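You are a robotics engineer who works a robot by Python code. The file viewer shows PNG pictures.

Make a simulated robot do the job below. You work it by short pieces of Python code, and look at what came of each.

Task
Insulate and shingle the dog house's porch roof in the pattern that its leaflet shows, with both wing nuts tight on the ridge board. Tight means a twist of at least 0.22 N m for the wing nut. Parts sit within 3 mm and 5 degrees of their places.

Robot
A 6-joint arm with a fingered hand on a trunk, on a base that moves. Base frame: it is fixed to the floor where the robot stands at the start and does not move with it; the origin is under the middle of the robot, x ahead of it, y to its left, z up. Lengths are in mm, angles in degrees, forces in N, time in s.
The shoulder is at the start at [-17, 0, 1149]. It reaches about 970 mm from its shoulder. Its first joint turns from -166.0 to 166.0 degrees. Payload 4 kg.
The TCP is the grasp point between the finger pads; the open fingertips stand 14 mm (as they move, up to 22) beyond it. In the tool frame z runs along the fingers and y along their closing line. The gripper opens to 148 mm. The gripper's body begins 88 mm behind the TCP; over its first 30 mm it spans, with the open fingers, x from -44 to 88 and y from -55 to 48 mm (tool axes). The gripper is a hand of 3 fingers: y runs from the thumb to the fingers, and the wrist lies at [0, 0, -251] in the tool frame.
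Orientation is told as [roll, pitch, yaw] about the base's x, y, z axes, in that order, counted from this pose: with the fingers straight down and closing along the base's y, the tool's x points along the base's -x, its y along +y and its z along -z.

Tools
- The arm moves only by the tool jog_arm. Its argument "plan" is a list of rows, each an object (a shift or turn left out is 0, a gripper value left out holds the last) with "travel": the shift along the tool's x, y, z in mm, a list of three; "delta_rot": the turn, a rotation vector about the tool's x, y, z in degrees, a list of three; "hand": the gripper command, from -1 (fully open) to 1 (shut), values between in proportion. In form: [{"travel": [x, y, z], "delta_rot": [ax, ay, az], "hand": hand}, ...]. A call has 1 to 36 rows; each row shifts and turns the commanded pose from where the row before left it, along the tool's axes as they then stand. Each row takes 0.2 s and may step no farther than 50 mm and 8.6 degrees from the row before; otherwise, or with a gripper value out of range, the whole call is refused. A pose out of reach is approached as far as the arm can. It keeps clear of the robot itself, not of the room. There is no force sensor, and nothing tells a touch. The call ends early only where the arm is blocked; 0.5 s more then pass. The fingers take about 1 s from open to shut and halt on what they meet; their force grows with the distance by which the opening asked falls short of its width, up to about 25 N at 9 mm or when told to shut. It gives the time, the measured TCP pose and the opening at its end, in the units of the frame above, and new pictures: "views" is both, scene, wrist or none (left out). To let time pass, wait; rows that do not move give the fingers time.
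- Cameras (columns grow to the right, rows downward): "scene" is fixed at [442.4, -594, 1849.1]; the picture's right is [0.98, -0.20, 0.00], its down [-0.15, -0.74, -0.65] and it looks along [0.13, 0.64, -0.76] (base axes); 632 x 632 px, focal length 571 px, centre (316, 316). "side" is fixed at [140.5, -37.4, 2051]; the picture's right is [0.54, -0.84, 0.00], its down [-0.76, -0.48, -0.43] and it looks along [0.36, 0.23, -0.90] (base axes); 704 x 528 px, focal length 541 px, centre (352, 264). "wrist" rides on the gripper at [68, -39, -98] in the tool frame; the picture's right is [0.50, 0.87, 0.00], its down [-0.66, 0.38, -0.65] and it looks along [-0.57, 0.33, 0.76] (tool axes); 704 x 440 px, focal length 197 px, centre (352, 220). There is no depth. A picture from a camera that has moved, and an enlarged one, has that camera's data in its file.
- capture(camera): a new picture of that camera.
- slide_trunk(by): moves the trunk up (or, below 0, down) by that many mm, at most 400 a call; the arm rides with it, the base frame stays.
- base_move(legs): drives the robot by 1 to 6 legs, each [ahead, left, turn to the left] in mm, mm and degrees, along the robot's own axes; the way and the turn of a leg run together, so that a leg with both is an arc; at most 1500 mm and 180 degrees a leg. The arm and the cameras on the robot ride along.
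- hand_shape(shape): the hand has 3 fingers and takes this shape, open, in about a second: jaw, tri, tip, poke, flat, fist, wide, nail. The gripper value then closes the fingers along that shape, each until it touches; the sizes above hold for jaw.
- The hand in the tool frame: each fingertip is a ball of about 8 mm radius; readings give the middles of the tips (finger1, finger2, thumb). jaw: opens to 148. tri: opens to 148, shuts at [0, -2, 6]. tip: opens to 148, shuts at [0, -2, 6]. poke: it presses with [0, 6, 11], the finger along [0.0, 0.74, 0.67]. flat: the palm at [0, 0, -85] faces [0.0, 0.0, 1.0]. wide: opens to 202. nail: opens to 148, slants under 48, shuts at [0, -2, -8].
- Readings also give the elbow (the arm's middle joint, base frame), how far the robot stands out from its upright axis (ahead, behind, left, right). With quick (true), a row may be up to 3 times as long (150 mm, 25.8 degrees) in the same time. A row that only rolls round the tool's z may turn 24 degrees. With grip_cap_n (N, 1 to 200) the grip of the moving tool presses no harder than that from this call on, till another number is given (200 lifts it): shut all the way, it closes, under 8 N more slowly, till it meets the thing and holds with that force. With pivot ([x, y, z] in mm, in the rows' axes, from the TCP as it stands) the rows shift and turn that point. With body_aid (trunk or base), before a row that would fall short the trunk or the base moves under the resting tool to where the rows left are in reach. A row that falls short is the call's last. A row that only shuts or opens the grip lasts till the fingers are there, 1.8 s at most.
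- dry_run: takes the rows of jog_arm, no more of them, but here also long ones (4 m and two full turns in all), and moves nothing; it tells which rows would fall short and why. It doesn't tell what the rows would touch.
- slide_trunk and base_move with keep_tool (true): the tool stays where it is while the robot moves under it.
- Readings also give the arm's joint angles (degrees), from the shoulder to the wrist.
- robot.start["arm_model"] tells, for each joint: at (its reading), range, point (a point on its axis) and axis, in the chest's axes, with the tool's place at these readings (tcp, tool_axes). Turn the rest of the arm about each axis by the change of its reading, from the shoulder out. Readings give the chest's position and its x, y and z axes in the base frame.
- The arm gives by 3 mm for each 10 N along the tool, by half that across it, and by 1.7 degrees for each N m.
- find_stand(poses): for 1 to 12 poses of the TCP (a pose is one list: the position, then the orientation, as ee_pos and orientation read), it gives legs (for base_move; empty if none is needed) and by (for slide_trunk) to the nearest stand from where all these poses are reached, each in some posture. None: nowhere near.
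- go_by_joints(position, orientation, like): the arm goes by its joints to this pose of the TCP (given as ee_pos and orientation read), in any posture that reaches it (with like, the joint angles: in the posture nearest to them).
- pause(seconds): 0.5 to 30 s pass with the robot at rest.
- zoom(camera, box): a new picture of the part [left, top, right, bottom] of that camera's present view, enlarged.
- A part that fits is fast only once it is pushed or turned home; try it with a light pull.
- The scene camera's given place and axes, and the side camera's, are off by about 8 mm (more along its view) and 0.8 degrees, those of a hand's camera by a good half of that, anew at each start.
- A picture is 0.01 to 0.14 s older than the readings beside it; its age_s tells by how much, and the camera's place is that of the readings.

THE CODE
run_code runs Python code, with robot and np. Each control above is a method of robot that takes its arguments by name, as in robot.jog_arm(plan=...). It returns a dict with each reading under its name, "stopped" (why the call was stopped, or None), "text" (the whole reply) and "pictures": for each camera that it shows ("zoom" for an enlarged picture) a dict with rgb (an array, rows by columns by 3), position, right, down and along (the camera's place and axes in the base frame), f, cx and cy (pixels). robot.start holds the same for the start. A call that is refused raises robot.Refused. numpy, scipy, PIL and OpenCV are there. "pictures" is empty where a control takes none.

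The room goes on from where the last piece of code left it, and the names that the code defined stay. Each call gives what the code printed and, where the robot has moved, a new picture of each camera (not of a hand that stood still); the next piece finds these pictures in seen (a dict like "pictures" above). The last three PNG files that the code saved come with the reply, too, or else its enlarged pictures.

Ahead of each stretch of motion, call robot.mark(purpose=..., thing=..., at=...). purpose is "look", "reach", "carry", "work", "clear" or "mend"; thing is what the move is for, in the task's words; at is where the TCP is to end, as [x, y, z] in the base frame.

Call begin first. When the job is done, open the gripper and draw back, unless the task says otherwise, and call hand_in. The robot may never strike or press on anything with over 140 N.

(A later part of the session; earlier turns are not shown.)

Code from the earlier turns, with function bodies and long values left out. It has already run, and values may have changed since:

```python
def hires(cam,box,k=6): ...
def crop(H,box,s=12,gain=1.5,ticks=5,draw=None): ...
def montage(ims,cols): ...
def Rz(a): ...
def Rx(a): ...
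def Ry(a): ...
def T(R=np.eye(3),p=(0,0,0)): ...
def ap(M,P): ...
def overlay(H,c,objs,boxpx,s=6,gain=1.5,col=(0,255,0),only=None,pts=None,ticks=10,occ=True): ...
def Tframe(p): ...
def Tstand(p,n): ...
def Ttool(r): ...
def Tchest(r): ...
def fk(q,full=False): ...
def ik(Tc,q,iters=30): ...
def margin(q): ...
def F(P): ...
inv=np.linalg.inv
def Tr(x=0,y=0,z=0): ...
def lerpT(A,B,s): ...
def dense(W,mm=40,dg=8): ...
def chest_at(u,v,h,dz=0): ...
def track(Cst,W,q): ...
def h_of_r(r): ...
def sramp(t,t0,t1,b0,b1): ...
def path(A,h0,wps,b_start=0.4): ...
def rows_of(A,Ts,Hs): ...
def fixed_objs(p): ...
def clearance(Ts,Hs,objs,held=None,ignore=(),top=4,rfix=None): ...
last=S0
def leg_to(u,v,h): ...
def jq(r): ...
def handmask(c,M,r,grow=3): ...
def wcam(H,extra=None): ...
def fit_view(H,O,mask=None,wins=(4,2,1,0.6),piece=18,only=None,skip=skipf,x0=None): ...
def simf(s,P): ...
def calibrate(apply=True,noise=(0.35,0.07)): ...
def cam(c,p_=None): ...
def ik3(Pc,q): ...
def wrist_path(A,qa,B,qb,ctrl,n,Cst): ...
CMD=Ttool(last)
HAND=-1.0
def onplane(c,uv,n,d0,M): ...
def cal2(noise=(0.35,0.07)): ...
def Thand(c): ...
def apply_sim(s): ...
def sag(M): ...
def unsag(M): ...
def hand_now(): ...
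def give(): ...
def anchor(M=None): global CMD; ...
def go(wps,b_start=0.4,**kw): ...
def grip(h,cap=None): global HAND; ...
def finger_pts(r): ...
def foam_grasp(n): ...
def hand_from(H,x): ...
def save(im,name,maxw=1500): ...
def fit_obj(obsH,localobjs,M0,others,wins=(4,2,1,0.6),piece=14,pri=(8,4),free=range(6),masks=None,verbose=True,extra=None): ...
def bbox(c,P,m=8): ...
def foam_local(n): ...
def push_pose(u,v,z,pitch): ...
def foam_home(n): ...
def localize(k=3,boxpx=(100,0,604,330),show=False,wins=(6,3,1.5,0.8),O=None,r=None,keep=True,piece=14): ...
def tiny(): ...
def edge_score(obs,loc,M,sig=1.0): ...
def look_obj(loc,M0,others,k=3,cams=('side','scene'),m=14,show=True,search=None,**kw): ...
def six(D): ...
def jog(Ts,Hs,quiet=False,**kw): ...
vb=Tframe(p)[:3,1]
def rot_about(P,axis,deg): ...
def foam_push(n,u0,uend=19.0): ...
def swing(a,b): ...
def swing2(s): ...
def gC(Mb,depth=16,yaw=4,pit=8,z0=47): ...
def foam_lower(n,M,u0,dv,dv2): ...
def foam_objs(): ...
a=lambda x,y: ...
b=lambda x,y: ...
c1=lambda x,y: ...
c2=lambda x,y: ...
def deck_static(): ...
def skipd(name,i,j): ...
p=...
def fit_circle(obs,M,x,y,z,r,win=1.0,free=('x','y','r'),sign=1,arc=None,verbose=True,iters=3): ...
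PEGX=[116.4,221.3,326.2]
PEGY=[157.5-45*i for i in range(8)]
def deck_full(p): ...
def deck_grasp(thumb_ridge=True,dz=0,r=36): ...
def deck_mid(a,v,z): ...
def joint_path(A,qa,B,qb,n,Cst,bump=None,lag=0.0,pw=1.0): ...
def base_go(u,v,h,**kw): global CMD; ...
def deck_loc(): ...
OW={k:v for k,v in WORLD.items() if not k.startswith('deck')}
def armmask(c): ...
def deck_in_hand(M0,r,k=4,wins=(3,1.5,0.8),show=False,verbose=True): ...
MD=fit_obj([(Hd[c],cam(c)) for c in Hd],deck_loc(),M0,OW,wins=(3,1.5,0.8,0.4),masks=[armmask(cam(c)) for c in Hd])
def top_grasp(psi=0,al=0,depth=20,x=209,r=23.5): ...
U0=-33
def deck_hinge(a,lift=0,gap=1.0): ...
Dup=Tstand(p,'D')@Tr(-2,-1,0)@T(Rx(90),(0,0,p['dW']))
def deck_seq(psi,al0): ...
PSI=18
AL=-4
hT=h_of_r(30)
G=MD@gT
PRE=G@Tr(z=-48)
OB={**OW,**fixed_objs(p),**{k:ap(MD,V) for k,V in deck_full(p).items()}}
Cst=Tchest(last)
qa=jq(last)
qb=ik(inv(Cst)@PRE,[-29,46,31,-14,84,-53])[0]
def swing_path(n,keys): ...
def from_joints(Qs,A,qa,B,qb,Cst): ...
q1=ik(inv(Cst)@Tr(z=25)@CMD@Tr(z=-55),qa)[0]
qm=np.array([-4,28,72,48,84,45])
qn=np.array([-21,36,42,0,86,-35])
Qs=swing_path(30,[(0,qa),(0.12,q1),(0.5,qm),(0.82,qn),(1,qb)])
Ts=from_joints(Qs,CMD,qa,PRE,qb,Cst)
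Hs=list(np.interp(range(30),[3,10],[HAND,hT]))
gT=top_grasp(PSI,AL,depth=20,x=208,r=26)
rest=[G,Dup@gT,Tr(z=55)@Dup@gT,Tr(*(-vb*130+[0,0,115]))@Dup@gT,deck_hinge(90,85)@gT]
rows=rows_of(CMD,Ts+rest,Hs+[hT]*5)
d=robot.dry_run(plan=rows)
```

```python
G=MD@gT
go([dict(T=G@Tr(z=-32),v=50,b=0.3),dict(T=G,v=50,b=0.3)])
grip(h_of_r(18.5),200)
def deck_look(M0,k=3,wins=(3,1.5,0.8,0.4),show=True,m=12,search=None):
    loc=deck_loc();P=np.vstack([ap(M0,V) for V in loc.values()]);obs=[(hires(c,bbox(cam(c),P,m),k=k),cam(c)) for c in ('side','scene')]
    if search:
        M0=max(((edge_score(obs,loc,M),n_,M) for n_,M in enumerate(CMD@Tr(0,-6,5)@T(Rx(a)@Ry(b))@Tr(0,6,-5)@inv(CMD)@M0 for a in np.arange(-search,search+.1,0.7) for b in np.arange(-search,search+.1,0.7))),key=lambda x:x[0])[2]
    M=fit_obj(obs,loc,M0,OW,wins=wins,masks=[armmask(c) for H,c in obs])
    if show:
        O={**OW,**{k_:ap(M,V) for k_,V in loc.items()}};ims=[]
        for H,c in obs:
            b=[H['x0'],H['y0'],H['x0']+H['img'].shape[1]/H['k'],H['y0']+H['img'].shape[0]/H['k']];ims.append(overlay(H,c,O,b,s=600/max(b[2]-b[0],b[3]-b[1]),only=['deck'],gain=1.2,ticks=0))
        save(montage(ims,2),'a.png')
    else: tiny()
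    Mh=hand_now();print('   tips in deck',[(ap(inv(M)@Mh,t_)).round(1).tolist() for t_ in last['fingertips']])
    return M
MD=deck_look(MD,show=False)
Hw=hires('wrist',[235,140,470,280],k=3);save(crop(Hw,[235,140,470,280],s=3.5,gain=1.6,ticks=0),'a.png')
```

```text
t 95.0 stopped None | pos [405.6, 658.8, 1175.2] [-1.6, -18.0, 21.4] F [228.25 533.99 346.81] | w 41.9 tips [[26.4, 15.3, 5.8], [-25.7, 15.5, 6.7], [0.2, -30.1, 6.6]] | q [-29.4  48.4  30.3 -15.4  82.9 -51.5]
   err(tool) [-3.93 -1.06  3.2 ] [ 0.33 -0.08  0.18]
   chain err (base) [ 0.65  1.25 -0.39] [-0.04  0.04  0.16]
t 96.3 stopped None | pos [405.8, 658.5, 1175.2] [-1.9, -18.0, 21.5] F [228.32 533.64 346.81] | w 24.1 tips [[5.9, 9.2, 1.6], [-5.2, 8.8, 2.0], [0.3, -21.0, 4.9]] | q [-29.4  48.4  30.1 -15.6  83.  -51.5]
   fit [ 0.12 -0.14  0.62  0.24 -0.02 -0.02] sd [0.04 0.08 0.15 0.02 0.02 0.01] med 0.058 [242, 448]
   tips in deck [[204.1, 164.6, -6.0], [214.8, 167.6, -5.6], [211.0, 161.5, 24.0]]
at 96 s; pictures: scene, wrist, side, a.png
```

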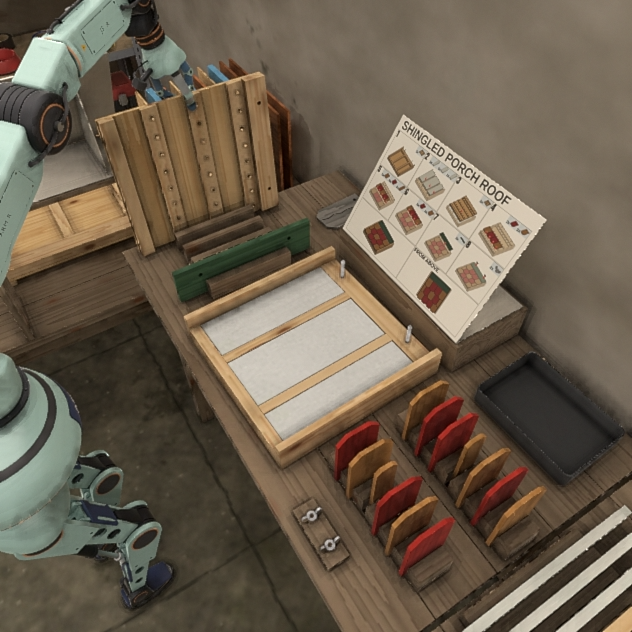

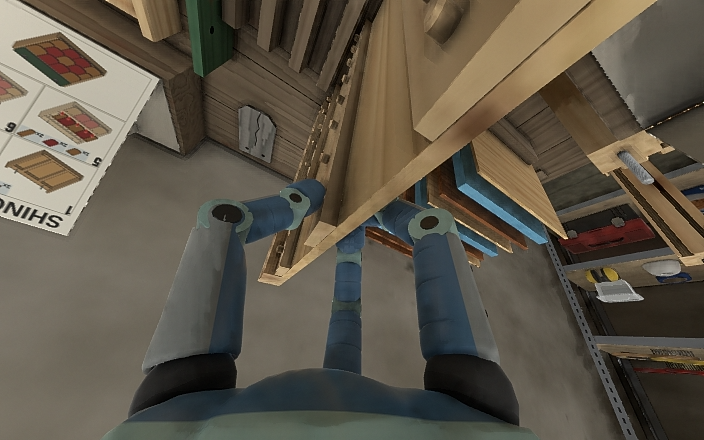

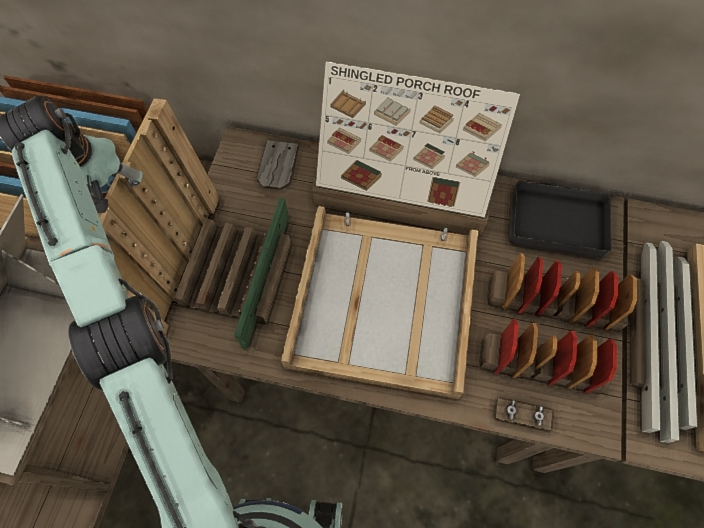

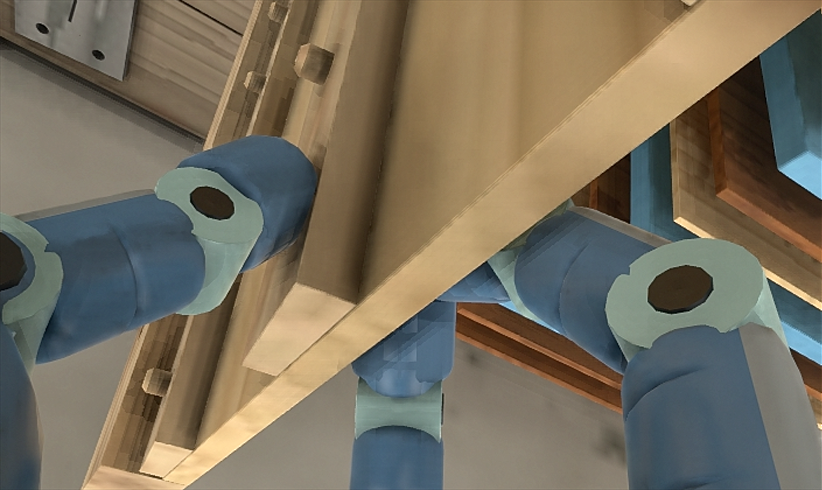

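```python
anchor()
gT=inv(MD)@CMD
robot.mark(purpose='carry',thing='roof deck',at=(deck_hinge(90)@gT)[:3,3].round().tolist())
Dup=Tstand(p,'D')@Tr(-2,-1.5,0)@T(Rx(90),(0,0,p['dW']))
D1=Tstand(p,'D')@Tr(-2,-1.5,0)@T(Rx(-0.8))@T(Rx(90),(0,0,p['dW']))
go([dict(T=D1@gT,v=45,b=0.3),dict(T=Tr(z=28)@Dup@gT,v=45,b=0.4)])
print(give())
MD=deck_look(CMD@inv(gT),search=4)
print(six(inv(Dup)@MD), ap(inv(Tstand(p,'D'))@MD,[[0,-p['dW'],0],[400,-p['dW'],0]]))
```

```text
anchor shift [-3.73 -1.31  1.5 ] [ 0.54 -0.18  0.16]
t 98.4 stopped None | pos [415.7, 632.8, 1205.5] [3.5, -18.0, 20.0] F [227.67 506.1  377.11] | w 21.9 tips [[11.2, 7.2, 2.8], [-15.1, 9.0, 4.5], [0.5, -18.6, 5.2]] | q [-25.9  39.8  41.2 -10.4  76.9 -53.8]
   err(tool) [-1.4   0.77  0.92] [-0.2   0.19 -0.  ]
   chain err (base) [1.26 2.23 0.89] [-0.07  0.11  0.18]
(array([ 2.32, -0.24, -2.57]), array([-0.11,  0.06,  0.01]))
   fit [ 0.75 -2.96 -2.39 -0.47 -0.12  0.17] sd [0.05 0.17 0.17 0.03 0.03 0.02] med 0.057 [201, 405]
   tips in deck [[198.6, 163.8, -1.2], [224.1, 170.5, -3.0], [210.0, 163.0, 24.4]]
[ 0.19 25.74 -2.05 -0.67 -0.17 -0.03] [[ -1.89  -1.55  25.75]
 [398.1   -2.76  25.58]]
at 98 s; pictures: scene, wrist, side, a.png
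```

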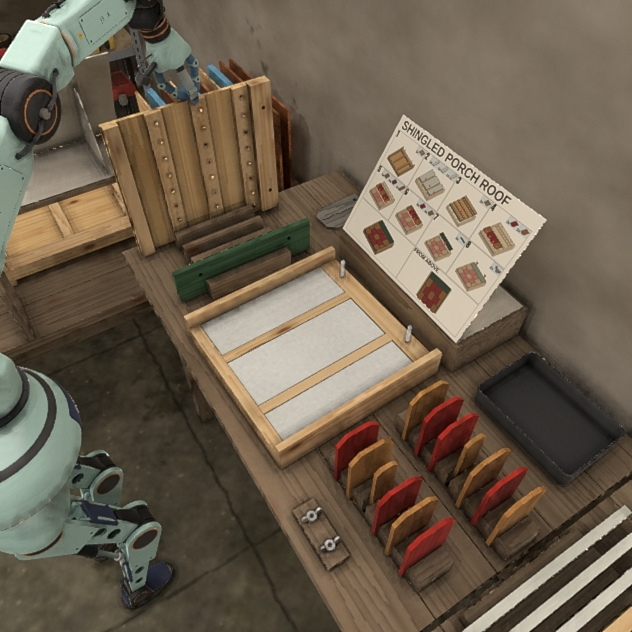

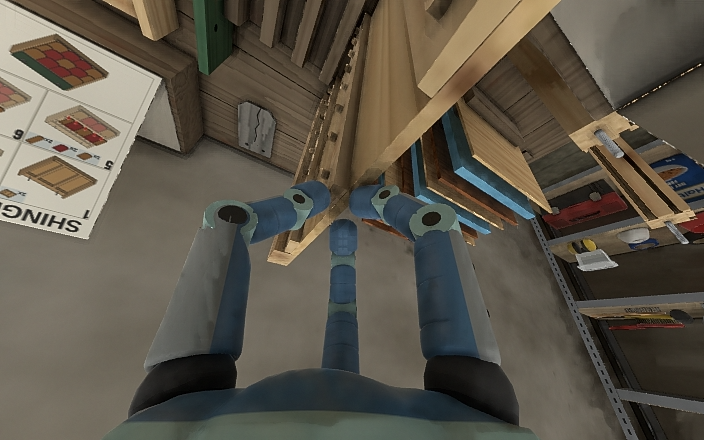

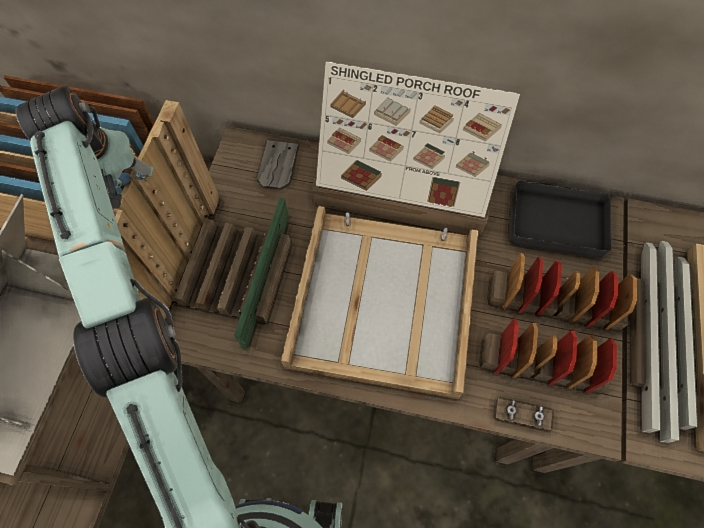

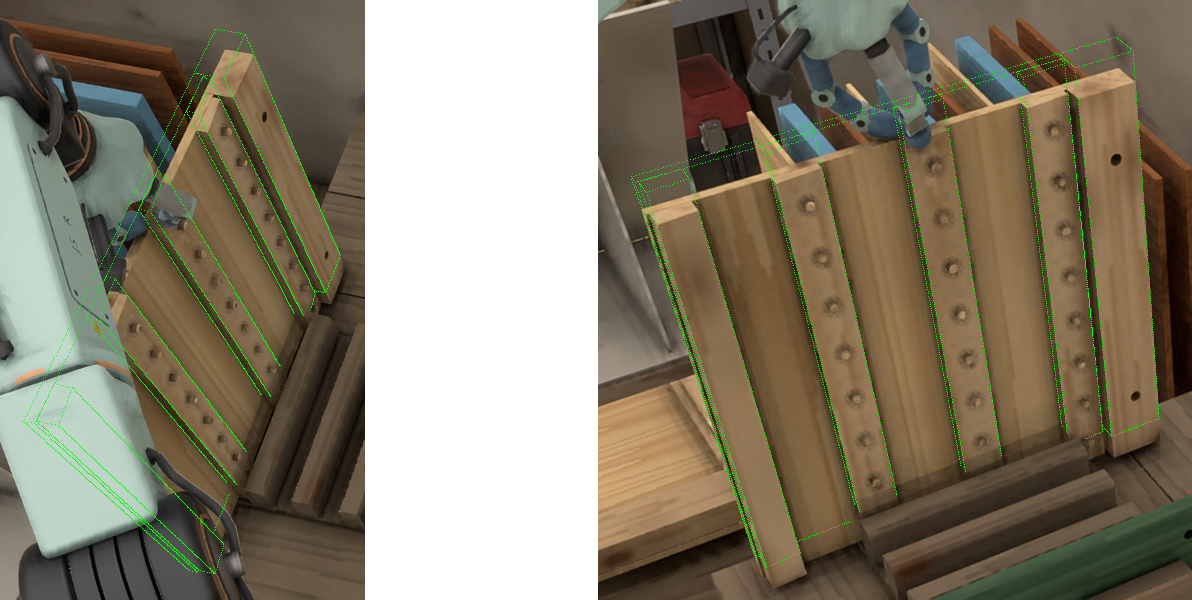

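```python
MD=deck_look(Dup,show=True)
print(six(inv(Tstand(p,'D'))@MD@inv(T(Rx(90),(0,0,p['dW'])))))
```

```text
fit [ 0.16 -0.03 -1.74 -0.67 -0.17 -0.02] sd [0.04 0.09 0.15 0.02 0.02 0.01] med 0.056 [220, 462]
   tips in deck [[198.6, 189.6, -1.2], [224.1, 196.2, -3.0], [210.1, 188.8, 24.4]]
[-1.91 -1.88 -0.02 -0.67  0.02 -0.17]
at 98 s; pictures: a.png
```

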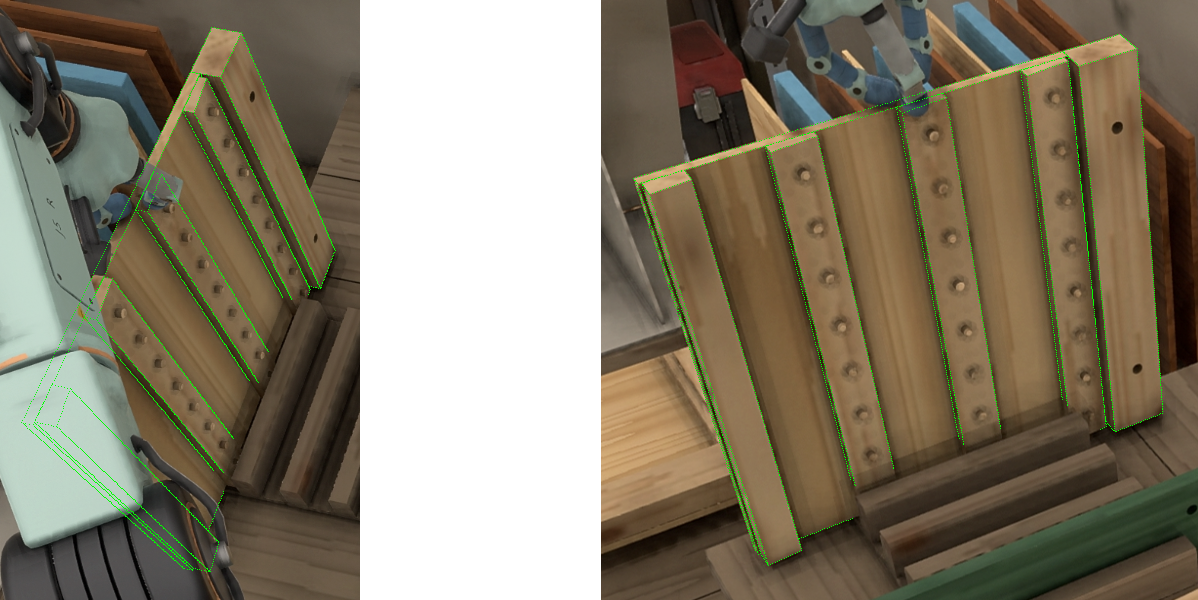

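```python
Dup=Tstand(p,'D')@Tr(-1.9,-1.9,0)@T(Rx(90),(0,0,p['dW']))
def top_grasp2(psi,al,s_=16.5):
    x=PEGX[1]+s_*np.sin(np.radians(psi))*0.8;depth=p['dW']-PEGY[0]+s_*np.cos(np.radians(psi))+15*np.sin(np.radians(al))
    return top_grasp(psi,al,depth=depth,x=x,r=25)
g2=top_grasp2(18,-7);G=Dup@g2
print([ap(g2,t_).round(1) for t_ in ([32,18.5,5.5],[-32,18.5,5.5],[0,-37,5.5],[0,-21,5],[0,9,2])])
h37=h_of_r(37)
OB={**OW,**fixed_objs(p),**{k:ap(Dup,V) for k,V in deck_full(p).items()}}
anchor(hand_now())
P1=Tr(z=47)@G
Ts,Hs=path(CMD,HAND,[dict(h=h37,t=0.5,b=0.2),dict(T=P1,v=40,b=0.3),dict(T=G,v=50,b=0.3)],0.1)
print(clearance(Ts[2:],Hs[2:],OB,top=4))
robot.mark(purpose='mend',thing='roof deck',at=G[:3,3].round().tolist())
jog(Ts,Hs)
MD=deck_look(Dup,show=False)
Hw=hires('wrist',[235,140,470,280],k=3);save(crop(Hw,[235,140,470,280],s=3.5,gain=1.6,ticks=0),'a.png')
```

```text
[array([194.2, 136.1, -15. ]), array([255. , 155.9, -15. ]), array([226.7, 139.6,  40.1]), array([225.9, 141.9,  24.2]), array([223.9, 148.2,  -5.2])]
   anchor shift [ 0.92  0.52 -1.65] [-0.31  0.24  0.01]
[(('hand', 'deckS'), (5.4, 3, 6)), (('hand', '_peg1_0'), (6.0, 8, 12)), (('hand', 'deckB1'), (10.1, 0, 12)), (('hand', 'deckB0'), (13.1, 8, 5))]
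t 101.5 stopped None | pos [416.8, 635.1, 1194.2] [11.9, -18.0, 19.4] F [229.56 507.81 365.81] | w 56.5 tips [[13.6, 34.0, 0.3], [-32.4, 18.3, 6.1], [-0.7, -37.5, 6.1]] | q [-22.8  36.8  49.8  -2.1  66.8 -58. ]
!! time_s: 101.5
ee_pos: [416.8, 635.1, 1194.2]
orientation: [11.9, -18.0, 19.4]
width: 56.5
shape: jaw
fingertips: [[13.6, 34.0, 0.3], [-32.4, 18.3, 6.1], [-0.7, -37.5, 6.1]]
joint angles: [-22.8, 36.8, 0.0, 49.8, -2.1, 66.8, -58.0]
elbow: [158.1, 288.1, 1398.8]
joints allow a turn about the tool's z of: [220.0, -110.0]
trunk travel left (down, up): [-296.0, 21.0]
robot x, y, heading: [-3.1, 82.1, 30.4]
stands out: [697.0, 263.0, 334.0, 260.0]
chest position: [-46.9, 52.7, 1151.1]
chest axes: [[0.8569, 0.5059, -0.0992], [-0.5083, 0.8612, 0.0008], [0.0859, 0.0498, 0.9951]]
   chain err (base) [-12.39   0.98  35.63] [4.37 1.76 1.04]
   fit [  0.71 -10.26 -13.34  -0.72  -1.51   0.81] sd [0.22 0.61 0.97 0.11 0.14 0.06] med 0.181 [108, 322]
   tips in deck [[201.7, 193.9, -21.2], [248.4, 199.2, -7.3], [222.1, 178.2, 47.3]]
at 102 s; pictures: scene, wrist, side, a.png
```

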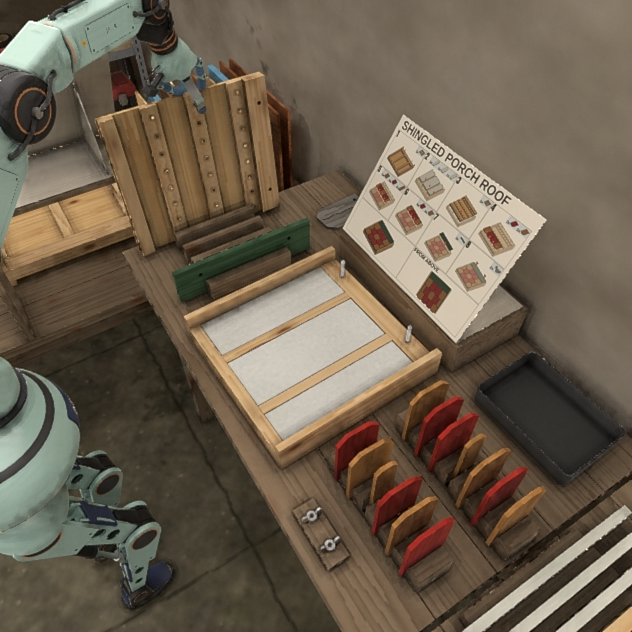

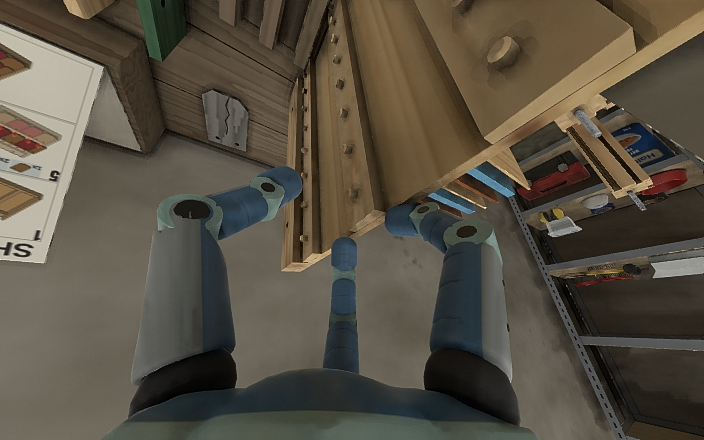

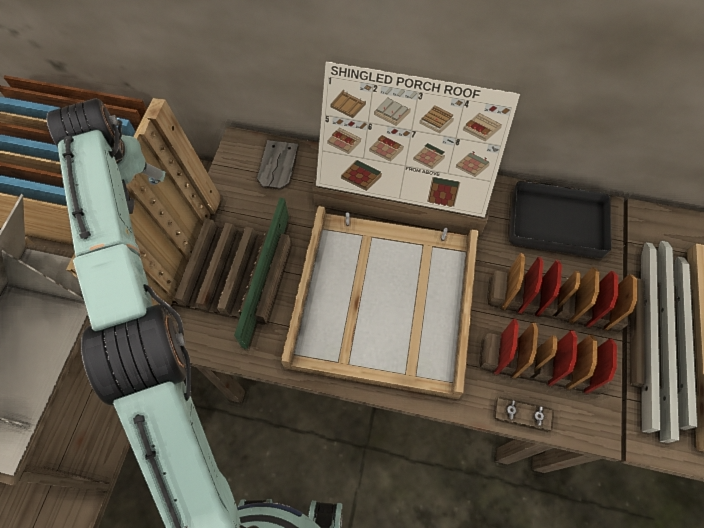

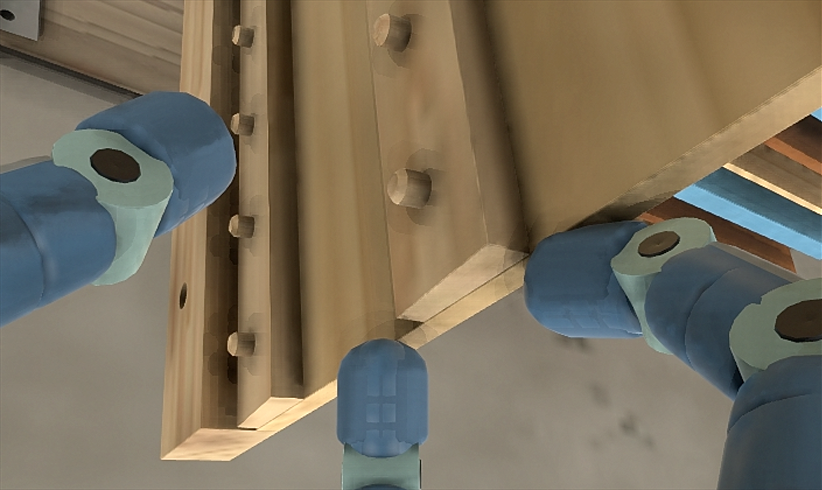

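```python
print(give(), six(inv(unsag(CMD))@Ttool(last)))
robot.mark(purpose='mend',thing='roof deck',at=(Tr(z=56)@G)[:3,3].round().tolist())
go([dict(T=Tr(z=56)@G,v=90,b=0.3)],b_start=0.1)
M0=Tstand(p,'D')@Tr(-2,-2,0)@T(Rx(-5.1))@T(Rx(90),(0,0,p['dW']))
MD=deck_look(M0,show=True)
print(six(inv(Tstand(p,'D'))@MD@inv(T(Rx(90),(0,0,p['dW'])))))
```

```text
(array([-1.75, -1.47, -1.98]), array([ 0.33, -0.5 ,  0.15])) [ -0.61   8.   -33.87  -4.66  -0.11   0.63]
t 103.6 stopped None | pos [429.5, 632.6, 1219.8] [7.2, -17.7, 19.9] F [240.35 500.65 391.41] | w 61.5 tips [[51.0, 3.8, 4.9], [-32.4, 18.3, 6.1], [-0.7, -37.5, 6.1]] | q [-23.5  41.3  36.   -6.1  78.5 -57.2]
   err(tool) [-1.74 -2.62 -2.6 ] [-0.11  0.28  0.2 ]
   chain err (base) [ 0.51 -1.53  5.23] [0.06 0.54 0.08]
   fit [-7.55 10.86 -5.1   0.61 -2.64 -1.15] sd [0.29 0.47 1.33 0.13 0.2  0.06] med 0.195 [98, 360]
   tips in deck [[181.7, 181.5, 29.9], [259.9, 209.9, 14.0], [234.5, 188.8, 69.0]]
[-13.12   6.04  10.23  -4.49   1.03  -2.69]
at 104 s; pictures: scene, wrist, side, a.png
```

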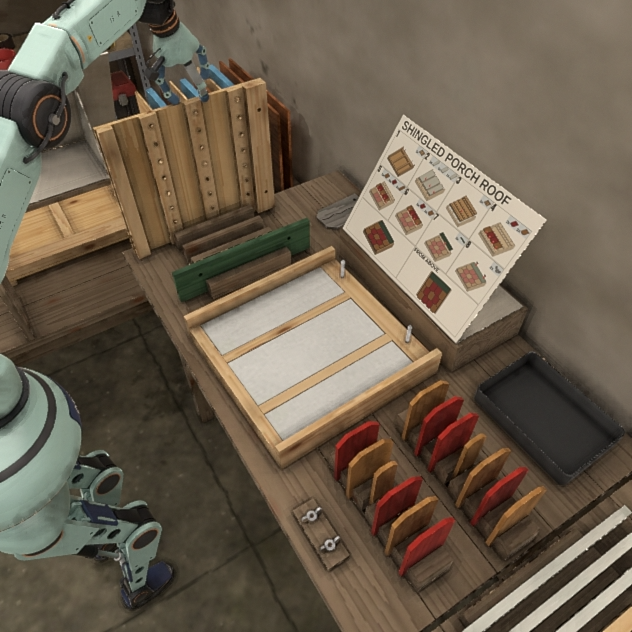

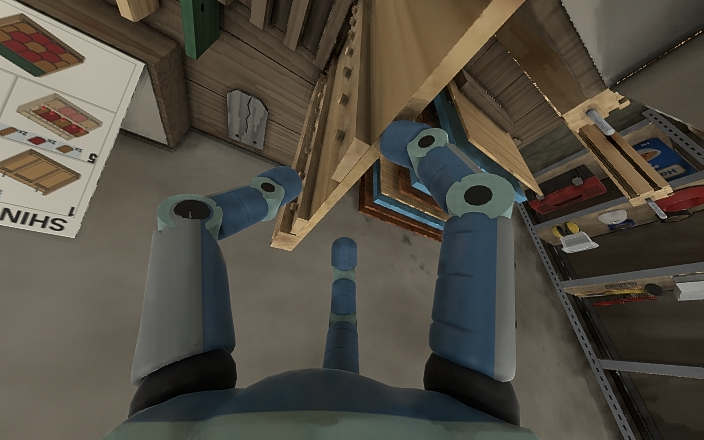

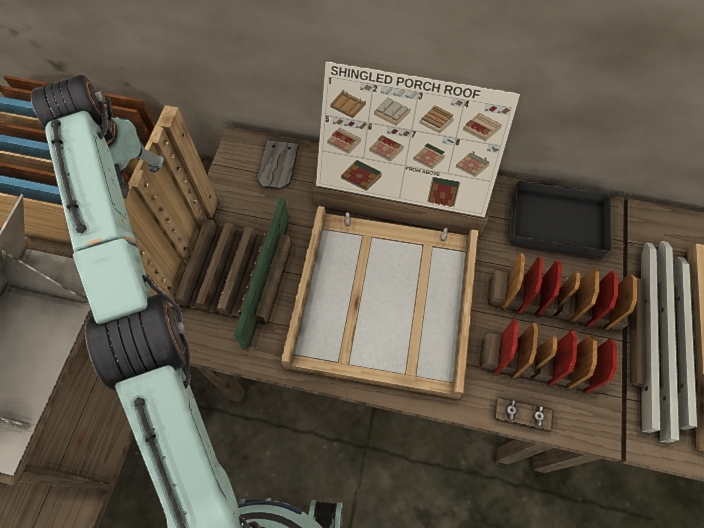

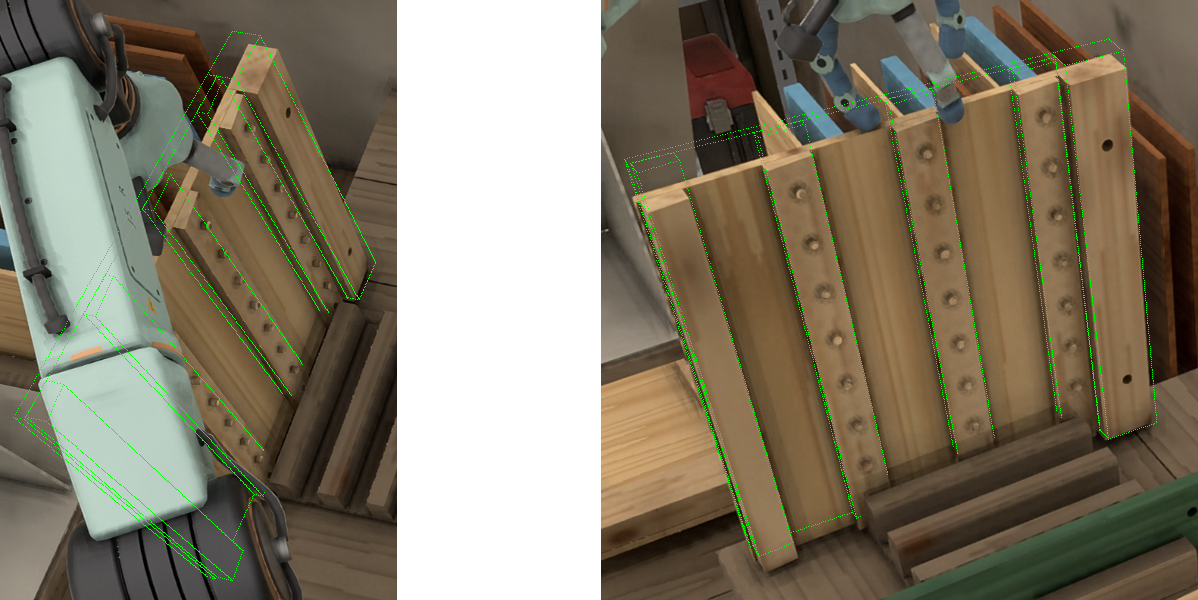

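```python
print(last['text'])
M0=Tstand(p,'D')@Tr(-10,-2,0)@T(Rx(1))@T(Rx(90),(0,0,p['dW']))
MD=deck_look(M0,show=True,wins=(4,3,2,1.2,0.8,0.4))
print(six(inv(Tstand(p,'D'))@MD@inv(T(Rx(90),(0,0,p['dW'])))))
Hw=hires('wrist',[300,60,520,240],k=4);Hb=hires('scene',[130,40,235,145])
save(montage([crop(Hw,[300,60,520,240],s=4,gain=1.6,ticks=0),crop(Hb,[135,45,225,135],s=8,ticks=0)],2),'b.png',1700)
```

```text
time_s: 103.6
ee_pos: [429.5, 632.6, 1219.8]
orientation: [7.2, -17.7, 19.9]
width: 61.5
shape: jaw
fingertips: [[51.0, 3.8, 4.9], [-32.4, 18.3, 6.1], [-0.7, -37.5, 6.1]]
joint angles: [-23.5, 41.3, 0.0, 36.0, -6.1, 78.5, -57.2]
elbow: [166.2, 309.0, 1374.5]
joints allow a turn about the tool's z of: [230.0, -110.0]
trunk travel left (down, up): [-296.0, 21.0]
robot x, y, heading: [-3.1, 82.1, 30.3]
stands out: [708.0, 260.0, 335.0, 260.0]
chest position: [-41.5, 55.4, 1151.5]
chest axes: [[0.8566, 0.5053, -0.1049], [-0.508, 0.8613, 0.0004], [0.0906, 0.0529, 0.9945]]
   fit [-4.91 -0.12 -2.28 -1.05  0.04 -0.03] sd [0.04 0.09 0.17 0.02 0.02 0.01] med 0.054 [195, 460]
   tips in deck [[188.9, 190.2, 1.5], [268.3, 216.0, -12.7], [240.0, 199.7, 42.5]]
[-15.    -3.03  -0.11  -0.05   0.03   0.04]
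at 104 s; pictures: a.png, b.png
```

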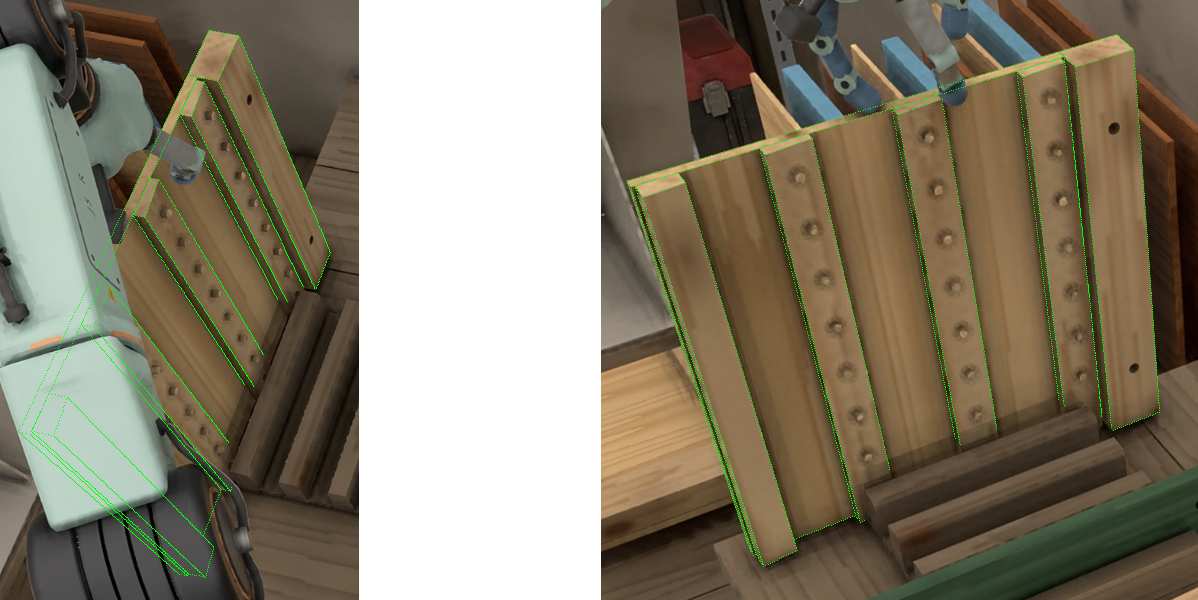

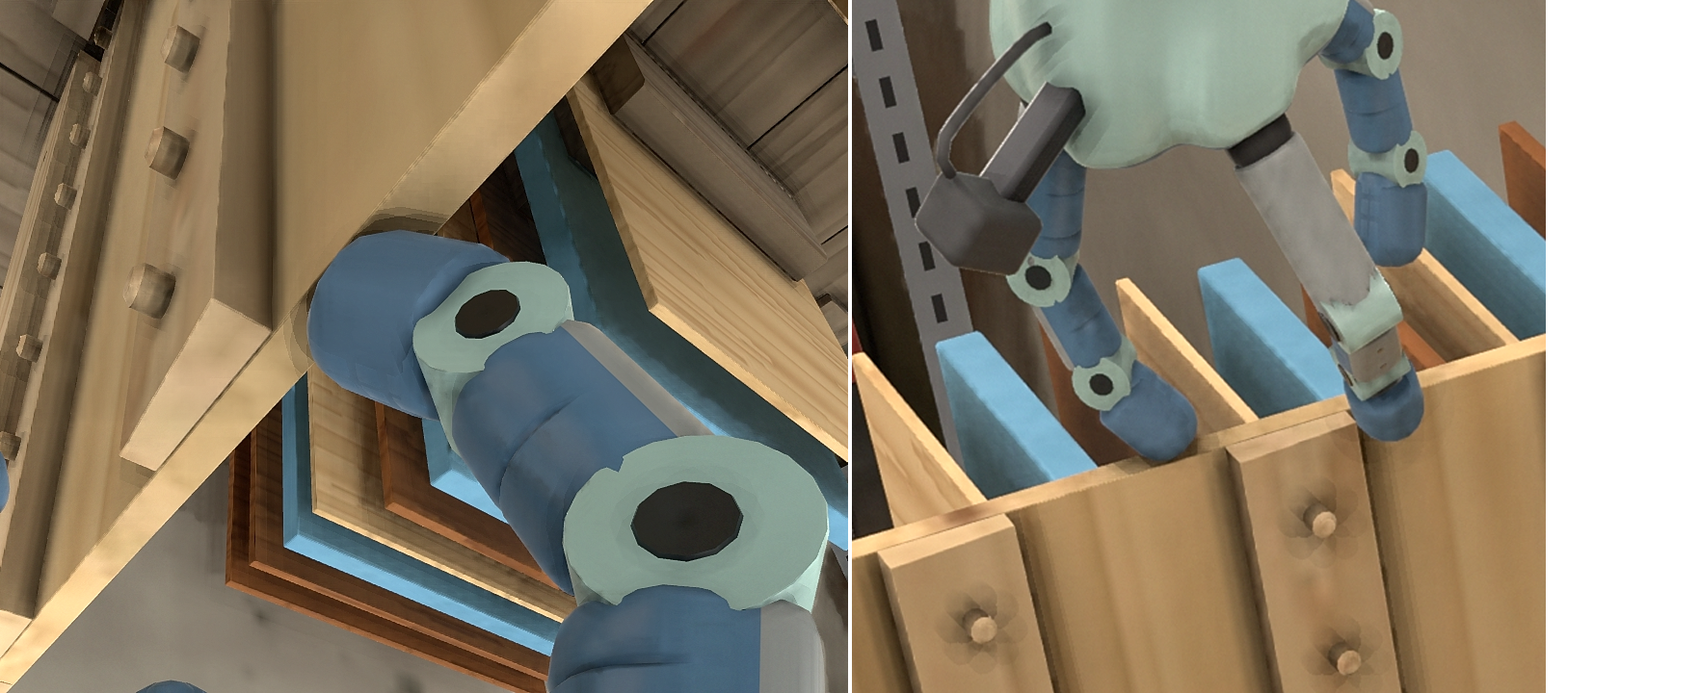

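```python
Dup=Tstand(p,'D')@Tr(-15,-3,0)@T(Rx(90),(0,0,p['dW']))
G=Dup@g2
d=CMD[:3,:3]@np.array([19,-14.7,0]);d[2]=0
m1=Tr(*(d+[0,0,4]))@CMD
P1=Tr(z=66)@G
go([dict(T=m1,v=35,b=0.2),dict(T=Tr(z=16)@m1,v=35,b=0.2),dict(T=P1,v=45,b=0.3)],b_start=0.2)
MD=deck_look(Dup,show=False)
print(six(inv(Tstand(p,'D'))@MD@inv(T(Rx(90),(0,0,p['dW'])))))
```

```text
t 105.9 stopped None | pos [417.1, 630.8, 1224.6] [7.0, -18.1, 20.0] F [228.2  503.72 396.21] | w 58.8 tips [[31.5, 19.2, 6.2], [-32.4, 18.3, 6.1], [-0.7, -37.5, 6.1]] | q [-24.6  38.3  40.9  -7.   76.6 -56.1]
   err(tool) [-0.93  0.39  3.01] [ 0.06 -0.11  0.06]
   chain err (base) [0.09 2.16 0.08] [0.01 0.1  0.12]
   fit [-2.9   2.07 -6.51  0.09 -1.49  0.46] sd [0.23 0.58 1.08 0.15 0.17 0.08] med 0.166 [89, 282]
   tips in deck [[199.3, 198.6, -14.8], [260.2, 217.9, -15.5], [233.4, 202.1, 40.6]]
[-16.43   3.76   2.08   0.09  -0.46  -1.49]
at 106 s; pictures: scene, wrist, side, a.png
```

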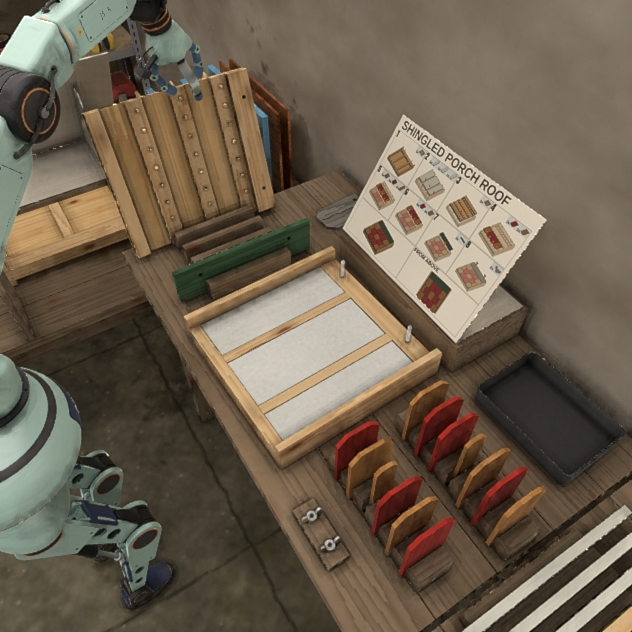

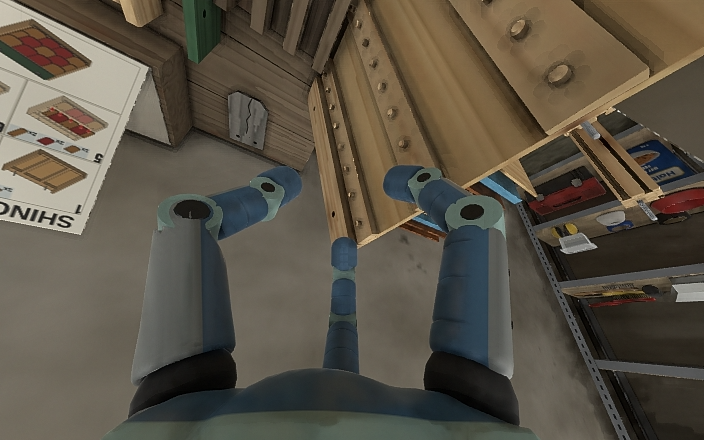

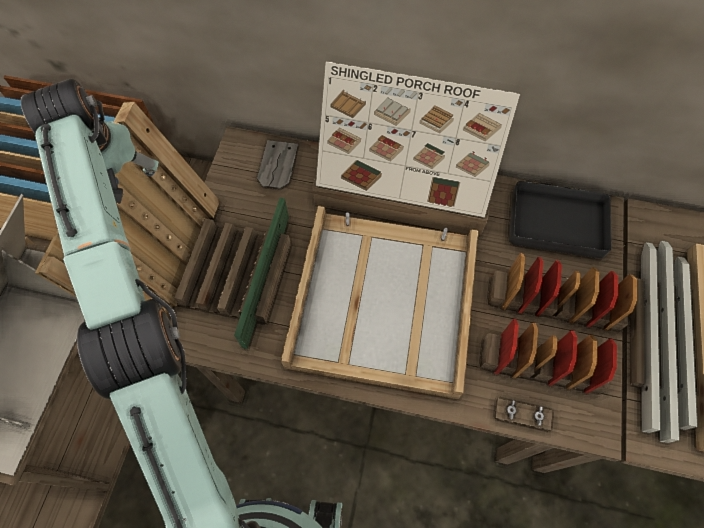

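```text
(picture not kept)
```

```python
import inspect
ims=[robot.capture(camera=c)['pictures'][c]['rgb'] for c in ('scene','side','wrist')]
from PIL import Image
for im,n in zip(ims,'abc'): Image.fromarray(im).resize((im.shape[1]*2,im.shape[0]*2),Image.LANCZOS).save(n+'.png')
```

```text
at 106 s; pictures: a.png, b.png, c.png
```

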